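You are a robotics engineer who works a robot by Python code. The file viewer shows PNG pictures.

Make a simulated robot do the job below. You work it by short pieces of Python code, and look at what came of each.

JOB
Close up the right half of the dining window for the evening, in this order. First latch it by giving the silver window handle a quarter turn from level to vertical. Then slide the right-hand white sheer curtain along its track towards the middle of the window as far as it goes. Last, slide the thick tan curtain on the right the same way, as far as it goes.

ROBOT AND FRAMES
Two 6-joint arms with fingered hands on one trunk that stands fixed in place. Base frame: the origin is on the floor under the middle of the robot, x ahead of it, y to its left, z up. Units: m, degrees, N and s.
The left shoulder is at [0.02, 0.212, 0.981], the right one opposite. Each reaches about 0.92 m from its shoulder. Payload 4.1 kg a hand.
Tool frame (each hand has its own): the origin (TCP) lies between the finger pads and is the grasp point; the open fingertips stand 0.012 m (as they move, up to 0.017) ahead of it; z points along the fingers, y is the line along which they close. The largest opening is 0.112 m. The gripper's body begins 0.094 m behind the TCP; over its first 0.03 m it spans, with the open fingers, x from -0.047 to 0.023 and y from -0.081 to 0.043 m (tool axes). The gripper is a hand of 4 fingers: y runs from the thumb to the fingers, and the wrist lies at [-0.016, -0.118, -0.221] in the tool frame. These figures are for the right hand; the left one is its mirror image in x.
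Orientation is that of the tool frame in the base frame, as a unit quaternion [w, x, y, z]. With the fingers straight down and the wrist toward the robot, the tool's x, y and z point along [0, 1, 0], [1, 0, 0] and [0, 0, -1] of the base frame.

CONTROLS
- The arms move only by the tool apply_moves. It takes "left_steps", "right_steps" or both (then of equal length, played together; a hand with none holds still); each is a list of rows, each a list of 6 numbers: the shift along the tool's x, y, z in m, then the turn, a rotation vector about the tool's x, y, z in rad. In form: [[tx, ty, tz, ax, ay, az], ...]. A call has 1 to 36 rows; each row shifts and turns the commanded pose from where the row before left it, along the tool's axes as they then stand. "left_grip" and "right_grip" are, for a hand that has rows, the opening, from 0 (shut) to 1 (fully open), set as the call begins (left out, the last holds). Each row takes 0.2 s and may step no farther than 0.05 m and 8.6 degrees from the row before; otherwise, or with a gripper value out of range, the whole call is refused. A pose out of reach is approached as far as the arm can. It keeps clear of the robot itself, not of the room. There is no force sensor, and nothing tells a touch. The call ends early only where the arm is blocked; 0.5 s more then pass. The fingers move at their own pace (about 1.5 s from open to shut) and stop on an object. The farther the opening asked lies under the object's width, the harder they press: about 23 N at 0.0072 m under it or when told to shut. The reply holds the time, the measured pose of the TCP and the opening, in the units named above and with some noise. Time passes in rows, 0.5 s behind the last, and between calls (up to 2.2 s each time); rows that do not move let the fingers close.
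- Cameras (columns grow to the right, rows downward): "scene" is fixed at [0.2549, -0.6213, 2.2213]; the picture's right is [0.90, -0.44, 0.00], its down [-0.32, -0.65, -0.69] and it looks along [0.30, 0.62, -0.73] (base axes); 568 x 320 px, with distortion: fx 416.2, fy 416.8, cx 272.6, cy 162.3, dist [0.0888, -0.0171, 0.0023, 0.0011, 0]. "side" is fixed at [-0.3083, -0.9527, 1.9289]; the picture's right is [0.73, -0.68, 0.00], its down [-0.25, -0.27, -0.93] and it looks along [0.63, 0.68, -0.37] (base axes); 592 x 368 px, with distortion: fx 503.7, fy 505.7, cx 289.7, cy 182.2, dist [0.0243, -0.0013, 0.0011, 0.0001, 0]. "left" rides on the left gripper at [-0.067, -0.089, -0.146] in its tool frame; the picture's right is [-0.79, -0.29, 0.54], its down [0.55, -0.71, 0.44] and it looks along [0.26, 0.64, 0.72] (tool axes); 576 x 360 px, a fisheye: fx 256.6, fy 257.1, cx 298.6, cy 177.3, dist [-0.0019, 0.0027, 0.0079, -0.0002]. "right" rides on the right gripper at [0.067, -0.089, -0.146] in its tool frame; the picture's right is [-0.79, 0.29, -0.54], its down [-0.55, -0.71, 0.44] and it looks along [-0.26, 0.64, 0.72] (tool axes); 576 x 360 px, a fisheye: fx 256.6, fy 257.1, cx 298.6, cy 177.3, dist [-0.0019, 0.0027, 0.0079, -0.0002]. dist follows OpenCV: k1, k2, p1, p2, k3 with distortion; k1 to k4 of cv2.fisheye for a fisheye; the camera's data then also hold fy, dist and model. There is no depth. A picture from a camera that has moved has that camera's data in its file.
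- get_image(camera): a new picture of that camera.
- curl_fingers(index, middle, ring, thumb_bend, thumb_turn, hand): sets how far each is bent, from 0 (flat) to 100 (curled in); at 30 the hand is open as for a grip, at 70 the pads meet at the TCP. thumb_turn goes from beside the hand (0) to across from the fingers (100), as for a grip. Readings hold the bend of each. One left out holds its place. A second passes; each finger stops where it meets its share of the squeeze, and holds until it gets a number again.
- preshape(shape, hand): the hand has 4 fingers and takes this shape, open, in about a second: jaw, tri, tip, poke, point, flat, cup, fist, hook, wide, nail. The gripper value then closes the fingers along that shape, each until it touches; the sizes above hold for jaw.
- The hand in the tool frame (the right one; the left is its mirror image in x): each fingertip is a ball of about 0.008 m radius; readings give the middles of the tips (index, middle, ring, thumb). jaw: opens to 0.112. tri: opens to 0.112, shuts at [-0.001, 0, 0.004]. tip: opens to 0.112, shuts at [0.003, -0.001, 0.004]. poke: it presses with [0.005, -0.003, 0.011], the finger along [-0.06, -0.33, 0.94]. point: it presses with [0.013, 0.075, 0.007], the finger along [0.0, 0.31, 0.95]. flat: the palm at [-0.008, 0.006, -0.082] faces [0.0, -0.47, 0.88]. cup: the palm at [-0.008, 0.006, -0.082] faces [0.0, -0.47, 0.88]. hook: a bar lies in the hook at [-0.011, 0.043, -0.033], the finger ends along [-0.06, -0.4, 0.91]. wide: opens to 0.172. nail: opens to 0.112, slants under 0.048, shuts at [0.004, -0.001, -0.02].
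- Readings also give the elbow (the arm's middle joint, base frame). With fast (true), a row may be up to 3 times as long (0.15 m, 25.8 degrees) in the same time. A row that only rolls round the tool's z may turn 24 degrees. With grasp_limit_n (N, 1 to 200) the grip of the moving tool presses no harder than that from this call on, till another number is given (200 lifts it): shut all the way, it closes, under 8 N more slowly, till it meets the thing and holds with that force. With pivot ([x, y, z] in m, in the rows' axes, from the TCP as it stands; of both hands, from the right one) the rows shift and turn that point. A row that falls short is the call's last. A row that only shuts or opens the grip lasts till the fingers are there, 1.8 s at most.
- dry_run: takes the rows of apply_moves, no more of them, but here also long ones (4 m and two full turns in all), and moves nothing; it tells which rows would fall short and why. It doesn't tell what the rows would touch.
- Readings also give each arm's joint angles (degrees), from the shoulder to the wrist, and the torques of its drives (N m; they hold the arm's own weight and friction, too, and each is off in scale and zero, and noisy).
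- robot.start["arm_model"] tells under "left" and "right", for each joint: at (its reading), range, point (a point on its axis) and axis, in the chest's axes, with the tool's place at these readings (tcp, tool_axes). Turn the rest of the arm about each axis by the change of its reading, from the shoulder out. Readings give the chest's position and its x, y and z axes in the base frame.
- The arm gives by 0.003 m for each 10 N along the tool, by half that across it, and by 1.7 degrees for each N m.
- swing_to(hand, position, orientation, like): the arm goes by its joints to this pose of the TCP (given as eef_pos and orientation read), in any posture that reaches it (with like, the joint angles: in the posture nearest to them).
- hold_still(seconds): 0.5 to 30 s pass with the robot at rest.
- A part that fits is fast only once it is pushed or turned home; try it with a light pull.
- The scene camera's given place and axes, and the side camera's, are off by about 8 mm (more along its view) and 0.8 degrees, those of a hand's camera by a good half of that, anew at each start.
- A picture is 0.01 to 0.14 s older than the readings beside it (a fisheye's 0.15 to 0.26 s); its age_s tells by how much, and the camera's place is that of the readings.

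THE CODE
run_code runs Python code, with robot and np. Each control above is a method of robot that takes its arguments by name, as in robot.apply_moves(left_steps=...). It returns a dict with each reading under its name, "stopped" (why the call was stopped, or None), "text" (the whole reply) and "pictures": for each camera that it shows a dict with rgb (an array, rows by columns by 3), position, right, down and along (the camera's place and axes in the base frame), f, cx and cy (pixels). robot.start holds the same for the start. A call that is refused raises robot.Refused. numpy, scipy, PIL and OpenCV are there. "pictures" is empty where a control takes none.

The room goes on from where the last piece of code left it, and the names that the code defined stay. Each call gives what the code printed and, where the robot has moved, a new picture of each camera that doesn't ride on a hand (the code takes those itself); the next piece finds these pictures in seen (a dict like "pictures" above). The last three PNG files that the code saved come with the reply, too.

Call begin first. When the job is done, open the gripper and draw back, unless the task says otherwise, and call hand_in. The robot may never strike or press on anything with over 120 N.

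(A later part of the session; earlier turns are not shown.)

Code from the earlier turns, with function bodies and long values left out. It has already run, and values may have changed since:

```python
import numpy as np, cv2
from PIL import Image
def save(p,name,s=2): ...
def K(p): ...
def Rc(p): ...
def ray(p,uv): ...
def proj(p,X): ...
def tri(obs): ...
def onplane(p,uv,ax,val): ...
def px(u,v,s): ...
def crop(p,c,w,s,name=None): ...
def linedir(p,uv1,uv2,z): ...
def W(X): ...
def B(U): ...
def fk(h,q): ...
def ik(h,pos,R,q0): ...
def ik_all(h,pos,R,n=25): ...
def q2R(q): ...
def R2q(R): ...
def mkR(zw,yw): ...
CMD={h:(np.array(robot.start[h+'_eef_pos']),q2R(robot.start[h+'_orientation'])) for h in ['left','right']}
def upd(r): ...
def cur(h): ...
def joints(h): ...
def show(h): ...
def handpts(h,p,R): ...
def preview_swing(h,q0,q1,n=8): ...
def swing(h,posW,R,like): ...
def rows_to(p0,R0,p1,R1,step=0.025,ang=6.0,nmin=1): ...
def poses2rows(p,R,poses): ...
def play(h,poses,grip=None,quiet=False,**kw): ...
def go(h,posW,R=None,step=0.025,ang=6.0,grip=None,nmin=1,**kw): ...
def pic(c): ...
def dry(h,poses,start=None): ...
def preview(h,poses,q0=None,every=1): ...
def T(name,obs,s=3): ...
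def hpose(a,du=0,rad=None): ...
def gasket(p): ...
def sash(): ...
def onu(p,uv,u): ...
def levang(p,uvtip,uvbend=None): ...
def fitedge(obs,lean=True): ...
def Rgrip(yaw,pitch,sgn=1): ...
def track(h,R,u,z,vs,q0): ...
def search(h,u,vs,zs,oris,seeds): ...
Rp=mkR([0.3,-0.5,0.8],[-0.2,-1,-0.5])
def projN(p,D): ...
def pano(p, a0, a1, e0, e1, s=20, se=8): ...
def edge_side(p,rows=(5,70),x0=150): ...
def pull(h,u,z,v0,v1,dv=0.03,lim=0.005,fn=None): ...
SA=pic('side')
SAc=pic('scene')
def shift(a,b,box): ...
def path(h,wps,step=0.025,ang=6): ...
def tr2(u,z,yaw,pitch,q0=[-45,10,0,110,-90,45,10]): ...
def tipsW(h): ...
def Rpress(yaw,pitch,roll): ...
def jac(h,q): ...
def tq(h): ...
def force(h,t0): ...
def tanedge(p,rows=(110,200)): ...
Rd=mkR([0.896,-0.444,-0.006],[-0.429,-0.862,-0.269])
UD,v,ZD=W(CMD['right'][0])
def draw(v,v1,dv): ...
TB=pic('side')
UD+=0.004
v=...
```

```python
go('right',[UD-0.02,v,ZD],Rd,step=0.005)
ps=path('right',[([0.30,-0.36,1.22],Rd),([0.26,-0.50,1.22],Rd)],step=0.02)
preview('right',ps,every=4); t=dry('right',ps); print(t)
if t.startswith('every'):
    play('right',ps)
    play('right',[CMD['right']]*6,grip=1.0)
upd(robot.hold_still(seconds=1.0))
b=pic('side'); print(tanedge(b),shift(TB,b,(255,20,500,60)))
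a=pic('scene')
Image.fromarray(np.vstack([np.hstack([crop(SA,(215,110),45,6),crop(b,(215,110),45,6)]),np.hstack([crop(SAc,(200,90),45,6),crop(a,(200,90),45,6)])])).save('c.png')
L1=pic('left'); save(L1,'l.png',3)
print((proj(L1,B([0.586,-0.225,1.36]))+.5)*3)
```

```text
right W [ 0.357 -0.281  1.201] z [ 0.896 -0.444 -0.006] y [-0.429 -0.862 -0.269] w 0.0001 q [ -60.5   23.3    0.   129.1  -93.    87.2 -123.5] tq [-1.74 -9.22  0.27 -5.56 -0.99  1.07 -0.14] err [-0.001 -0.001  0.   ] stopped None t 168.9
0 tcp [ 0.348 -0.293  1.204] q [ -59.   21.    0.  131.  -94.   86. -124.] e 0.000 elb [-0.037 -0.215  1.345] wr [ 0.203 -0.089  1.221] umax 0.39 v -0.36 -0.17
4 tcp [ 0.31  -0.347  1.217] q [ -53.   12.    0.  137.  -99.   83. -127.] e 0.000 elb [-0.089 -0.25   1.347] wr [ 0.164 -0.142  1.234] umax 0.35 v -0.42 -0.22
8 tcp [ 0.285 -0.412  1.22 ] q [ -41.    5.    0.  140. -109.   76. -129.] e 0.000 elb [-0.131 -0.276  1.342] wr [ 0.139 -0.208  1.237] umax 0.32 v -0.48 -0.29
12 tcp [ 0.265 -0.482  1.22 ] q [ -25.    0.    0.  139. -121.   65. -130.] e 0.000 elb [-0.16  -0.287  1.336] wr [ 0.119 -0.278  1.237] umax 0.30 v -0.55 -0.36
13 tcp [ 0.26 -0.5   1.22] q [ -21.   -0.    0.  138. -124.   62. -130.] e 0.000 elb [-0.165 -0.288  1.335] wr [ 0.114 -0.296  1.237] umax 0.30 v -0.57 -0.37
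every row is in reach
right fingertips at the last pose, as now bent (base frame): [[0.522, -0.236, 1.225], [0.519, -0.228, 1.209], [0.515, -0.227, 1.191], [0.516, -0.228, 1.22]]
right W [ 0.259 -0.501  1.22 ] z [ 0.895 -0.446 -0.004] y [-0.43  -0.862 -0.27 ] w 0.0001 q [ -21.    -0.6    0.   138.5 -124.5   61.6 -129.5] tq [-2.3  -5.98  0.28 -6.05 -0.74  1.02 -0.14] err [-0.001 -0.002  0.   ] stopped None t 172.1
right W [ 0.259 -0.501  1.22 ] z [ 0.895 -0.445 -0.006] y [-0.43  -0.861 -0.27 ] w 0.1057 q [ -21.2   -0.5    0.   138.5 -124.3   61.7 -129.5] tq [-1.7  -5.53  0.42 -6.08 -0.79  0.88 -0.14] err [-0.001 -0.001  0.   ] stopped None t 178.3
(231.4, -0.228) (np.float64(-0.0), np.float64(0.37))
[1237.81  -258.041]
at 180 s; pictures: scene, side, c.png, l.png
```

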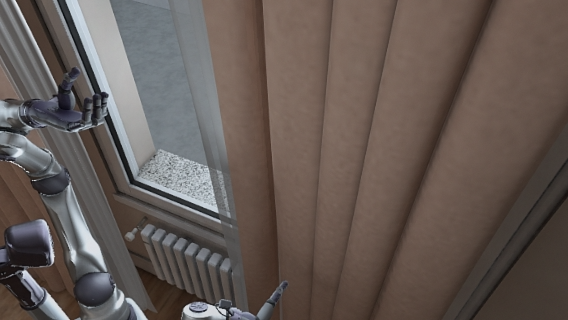

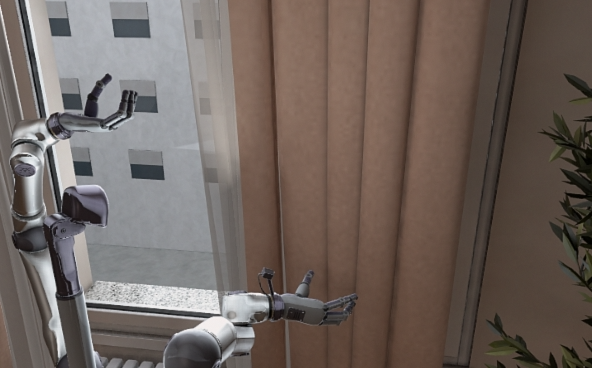

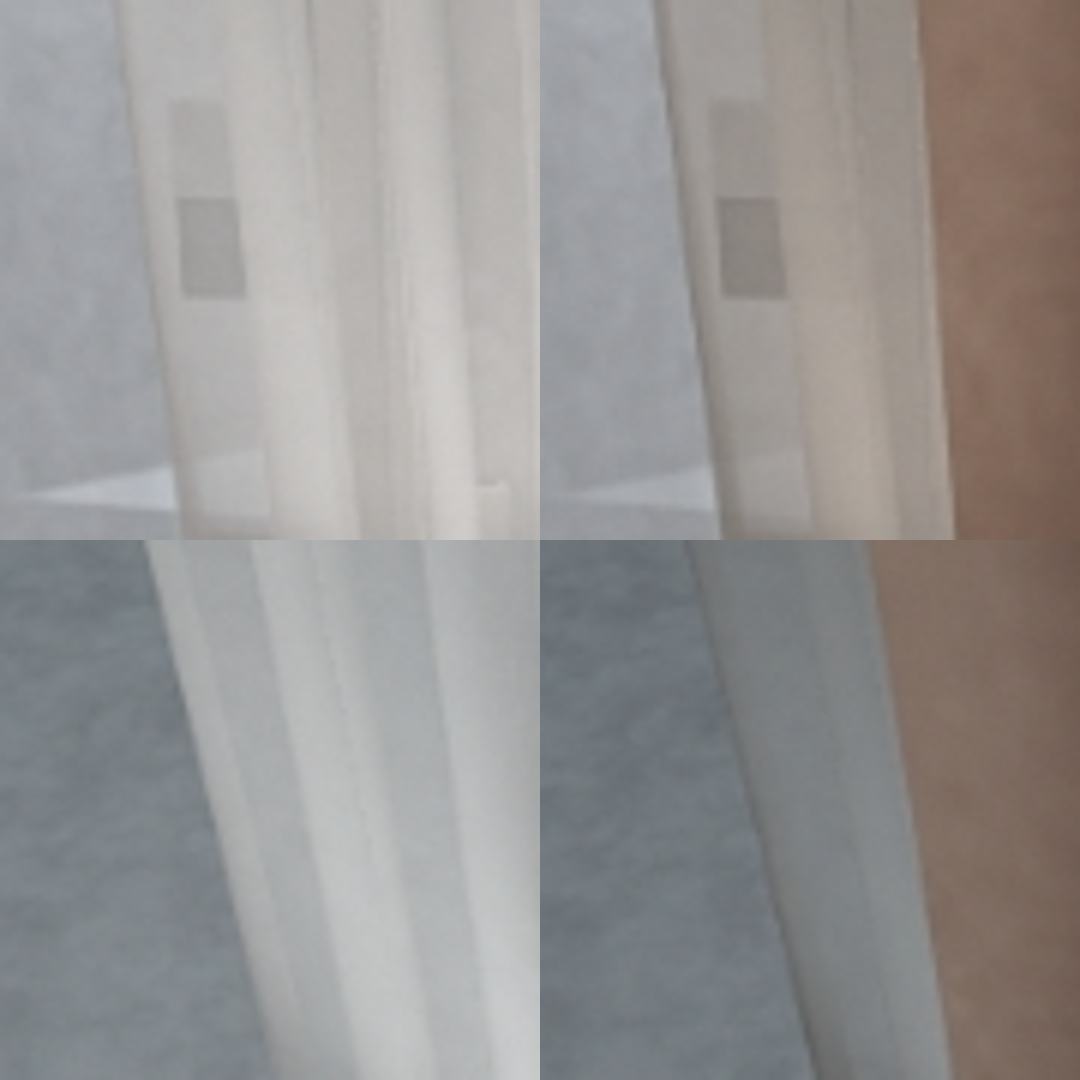

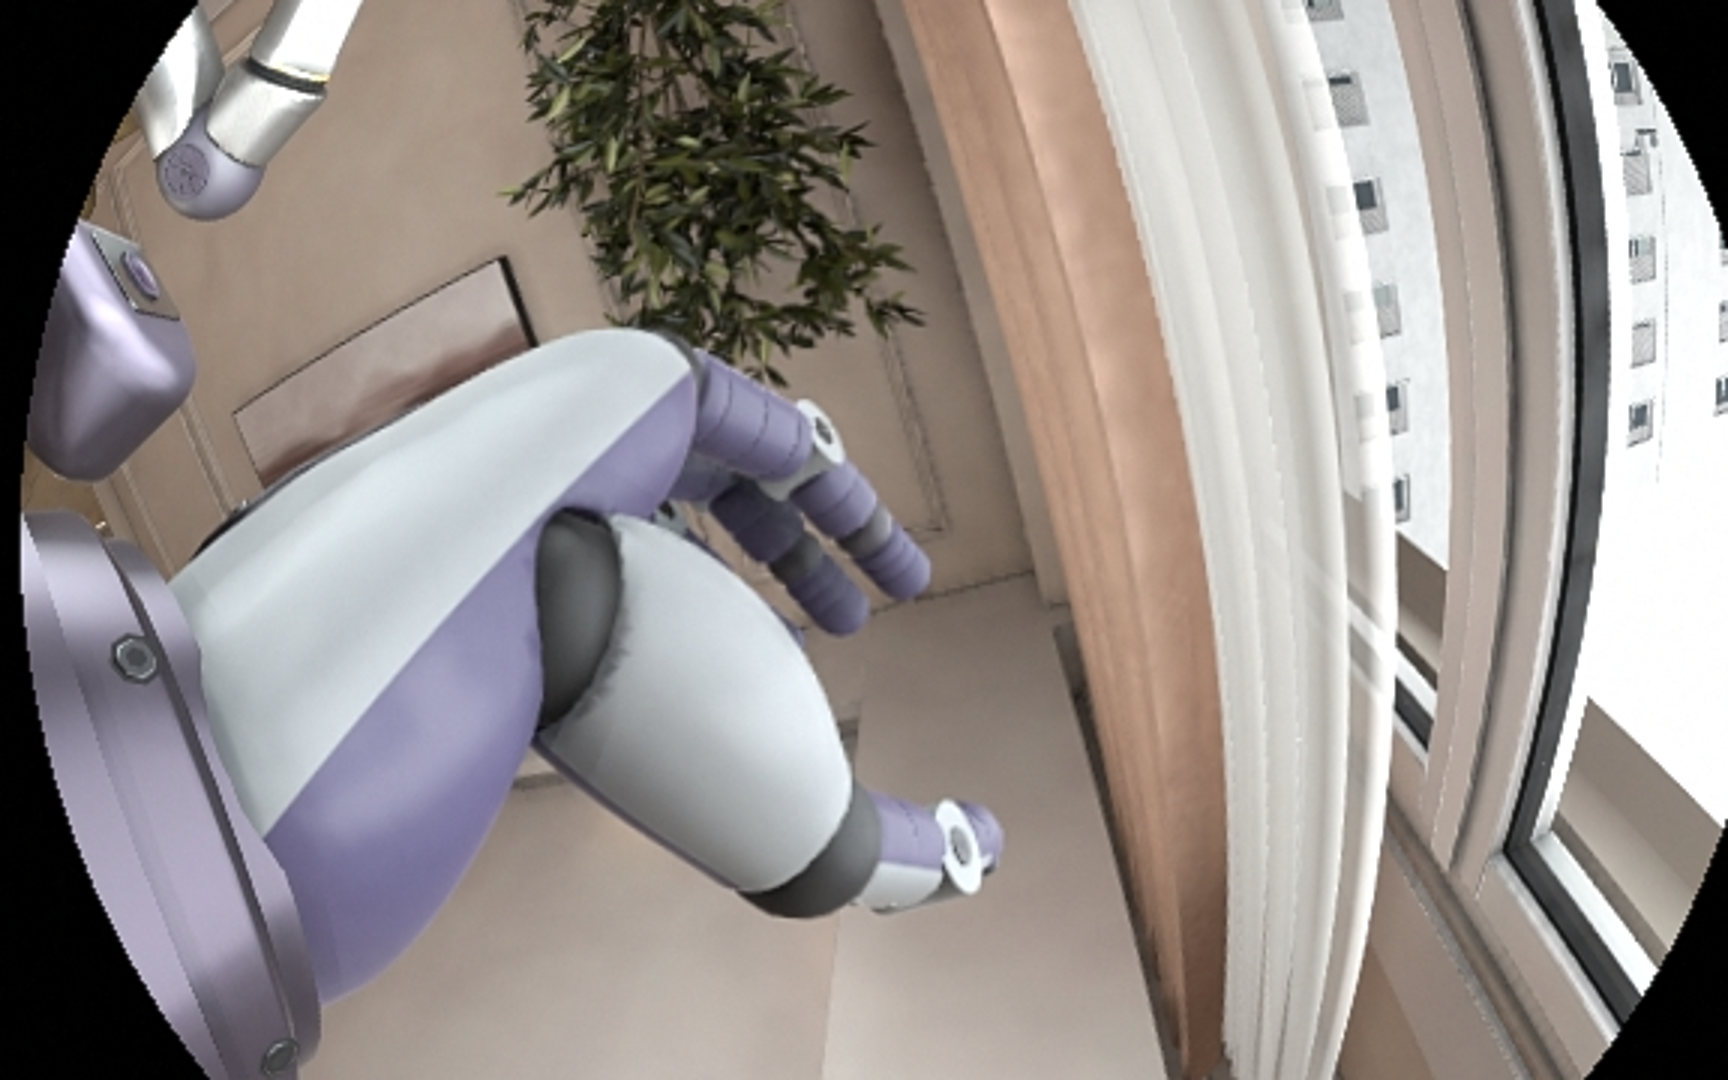

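```python
Rl=mkR([0.8,-0.45,0.3],[-0.4,-1,-0.2])
ps=path('left',[([0.44,0.02,1.52],Rl)])
preview('left',ps,every=3); t=dry('left',ps); print(t)
q=joints('left'); okk=t.startswith('every')
for p,R in ps:
    q,e=ik('left',p,R,q); el=W(fk('left',q)[2][3]); H=np.array([W(x) for x in handpts('left',p,R)])
    if el[0]>0.32 or H[:,0].max()>0.52 or H[:,1].min()<-0.06: okk=False
print(okk)
if okk:
    back=CMD['left']
    play('left',ps); upd(robot.hold_still(seconds=0.5))
    L2=pic('left'); save(L2,'l.png',3)
    print([(proj(L2,B([0.586,-0.225,z]))+.5)*3 for z in (1.42,1.30)])
```

```text
0 tcp [0.314 0.02  1.682] q [ -90.  -20.    0.   77.  -68.   50. -116.] e 0.000 elb [0.282 0.319 1.288] wr [0.243 0.234 1.57 ] umax 0.34 v -0.05 0.17
3 tcp [0.356 0.02  1.628] q [-81. -26.   0.  88. -69.  47. -99.] e 0.000 elb [0.283 0.352 1.267] wr [0.255 0.232 1.538] umax 0.38 v -0.05 0.17
6 tcp [0.398 0.02  1.574] q [-69. -29.   0.  94. -63.  42. -88.] e 0.000 elb [0.263 0.38  1.256] wr [0.274 0.23  1.512] umax 0.43 v -0.05 0.17
9 tcp [0.44 0.02 1.52] q [-55. -30.   0.  96. -49.  37. -85.] e 0.000 elb [0.226 0.393 1.257] wr [0.3   0.227 1.491] umax 0.48 v -0.05 0.17
every row is in reach
left fingertips at the last pose, as now bent (base frame): [[0.346, 0.258, 1.506], [0.34, 0.253, 1.524], [0.331, 0.247, 1.543], [0.326, 0.325, 1.529]]
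True
left W [0.44  0.019 1.521] z [ 0.833 -0.46   0.307] y [-0.416 -0.887 -0.2  ] w 0.0569 q [-55.3 -30.    0.   96.1 -50.1  37.5 -83.6] tq [ 0.4   6.83  0.26 -4.99 -0.94 -1.38  0.01] err [ 0.    -0.001  0.001] stopped None t 184.5
[array([1193.068,  401.21 ]), array([1304.641,  231.414])]
at 185 s; pictures: scene, side, l.png
```

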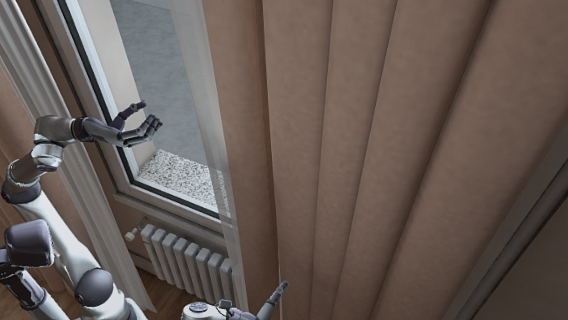

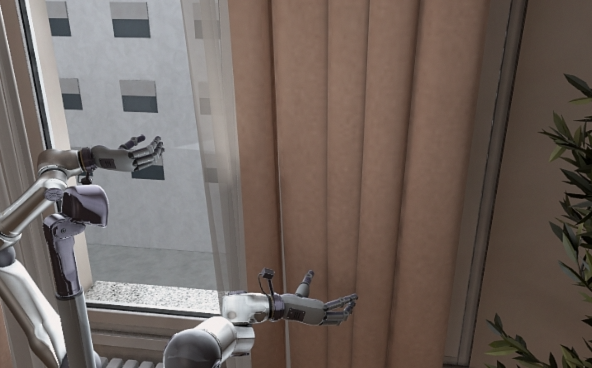

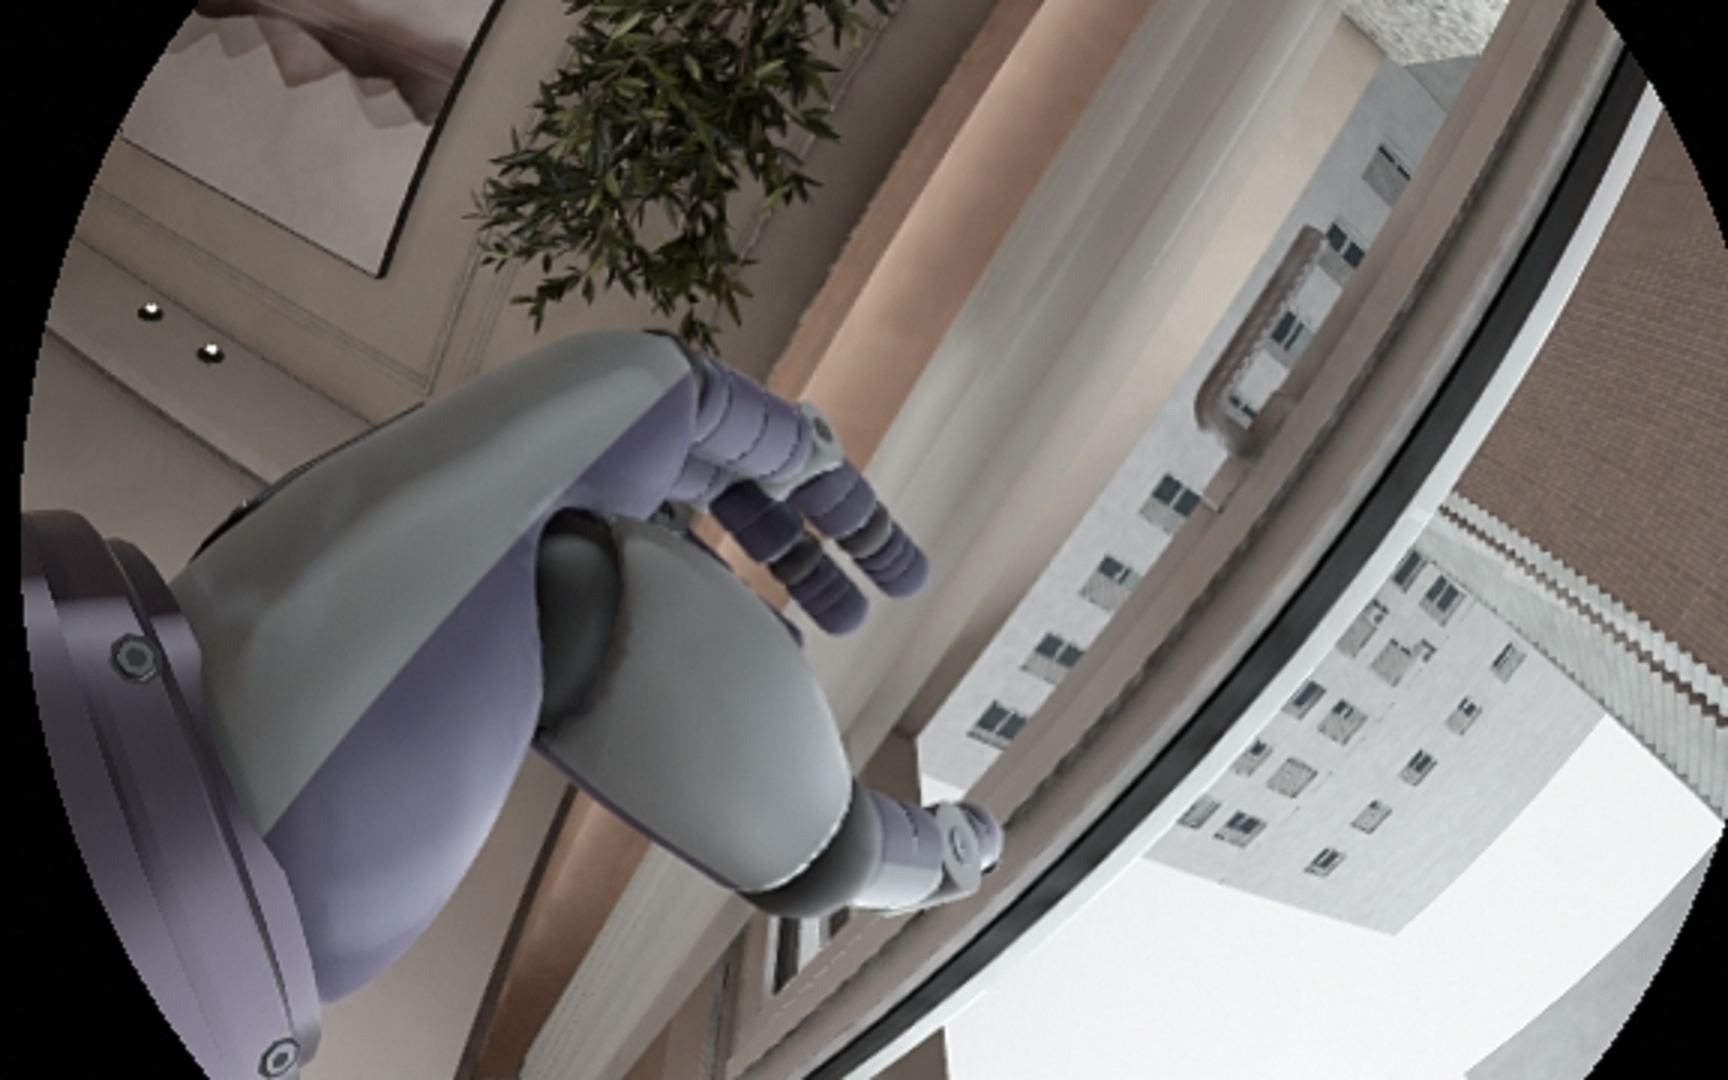

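```python
ps=path('left',[([0.28,0.04,1.70],Rp)]); t=dry('left',ps); print(t)
if t.startswith('every'): play('left',ps,grip=1.0)
ps=path('right',[([0.22,-0.56,1.22],Rd)]); t=dry('right',ps); print(t)
if t.startswith('every'): play('right',ps)
upd(robot.hold_still(seconds=1.0))
print(tipsW('left'),tipsW('right'))
b=pic('side'); print(tanedge(b),shift(TB,b,(255,20,500,60)),shift(TB,b,(170,20,225,60)))
```

```text
every row is in reach
left fingertips at the last pose, as now bent (base frame): [[0.218, 0.181, 1.684], [0.203, 0.169, 1.691], [0.186, 0.158, 1.696], [0.182, 0.234, 1.721]]
left W [0.28  0.038 1.701] z [ 0.309 -0.506  0.805] y [-0.188 -0.863 -0.47 ] w 0.1065 q [-104.3  -18.     0.    72.4  -75.9   59.8 -119.2] tq [-0.07  6.15  0.27 -3.03 -0.74 -1.12 -0.11] err [-0.001 -0.002  0.001] stopped None t 189.6
every row is in reach
right fingertips at the last pose, as now bent (base frame): [[0.539, -0.363, 1.216], [0.538, -0.357, 1.193], [0.534, -0.353, 1.171], [0.51, -0.24, 1.238]]
right W [ 0.219 -0.562  1.22 ] z [ 0.897 -0.443 -0.006] y [-0.428 -0.863 -0.27 ] w 0.1057 q [  -4.8   -5.3    0.   136.4 -137.7   48.4 -126.4] tq [-2.01 -5.96  0.41 -6.63 -0.44  1.08 -0.19] err [-0.001 -0.002  0.001] stopped None t 190.7
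[[ 0.281 -0.018  1.67 ]
 [ 0.259 -0.018  1.678]
 [ 0.237 -0.016  1.683]
 [ 0.292  0.093  1.733]] [[ 0.194 -0.621  1.215]
 [ 0.196 -0.617  1.193]
 [ 0.196 -0.609  1.171]
 [ 0.249 -0.506  1.238]]
(231.4, -0.228) (np.float64(-0.0), np.float64(0.58)) (np.float64(-0.0), np.float64(0.18))
at 192 s; pictures: scene, side
```

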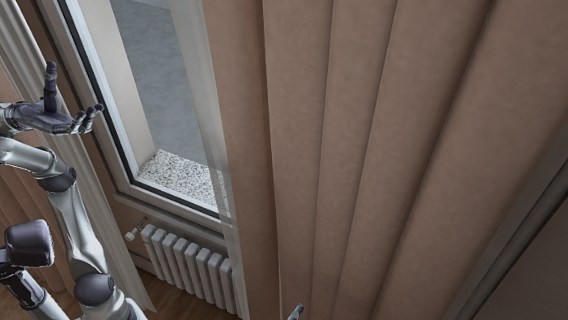

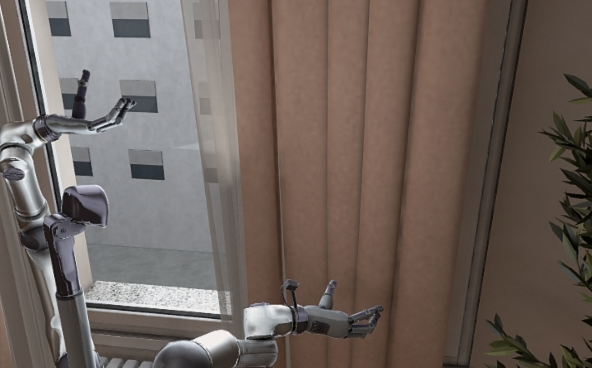

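Request:
hand_in()

```text
Handed in.
```

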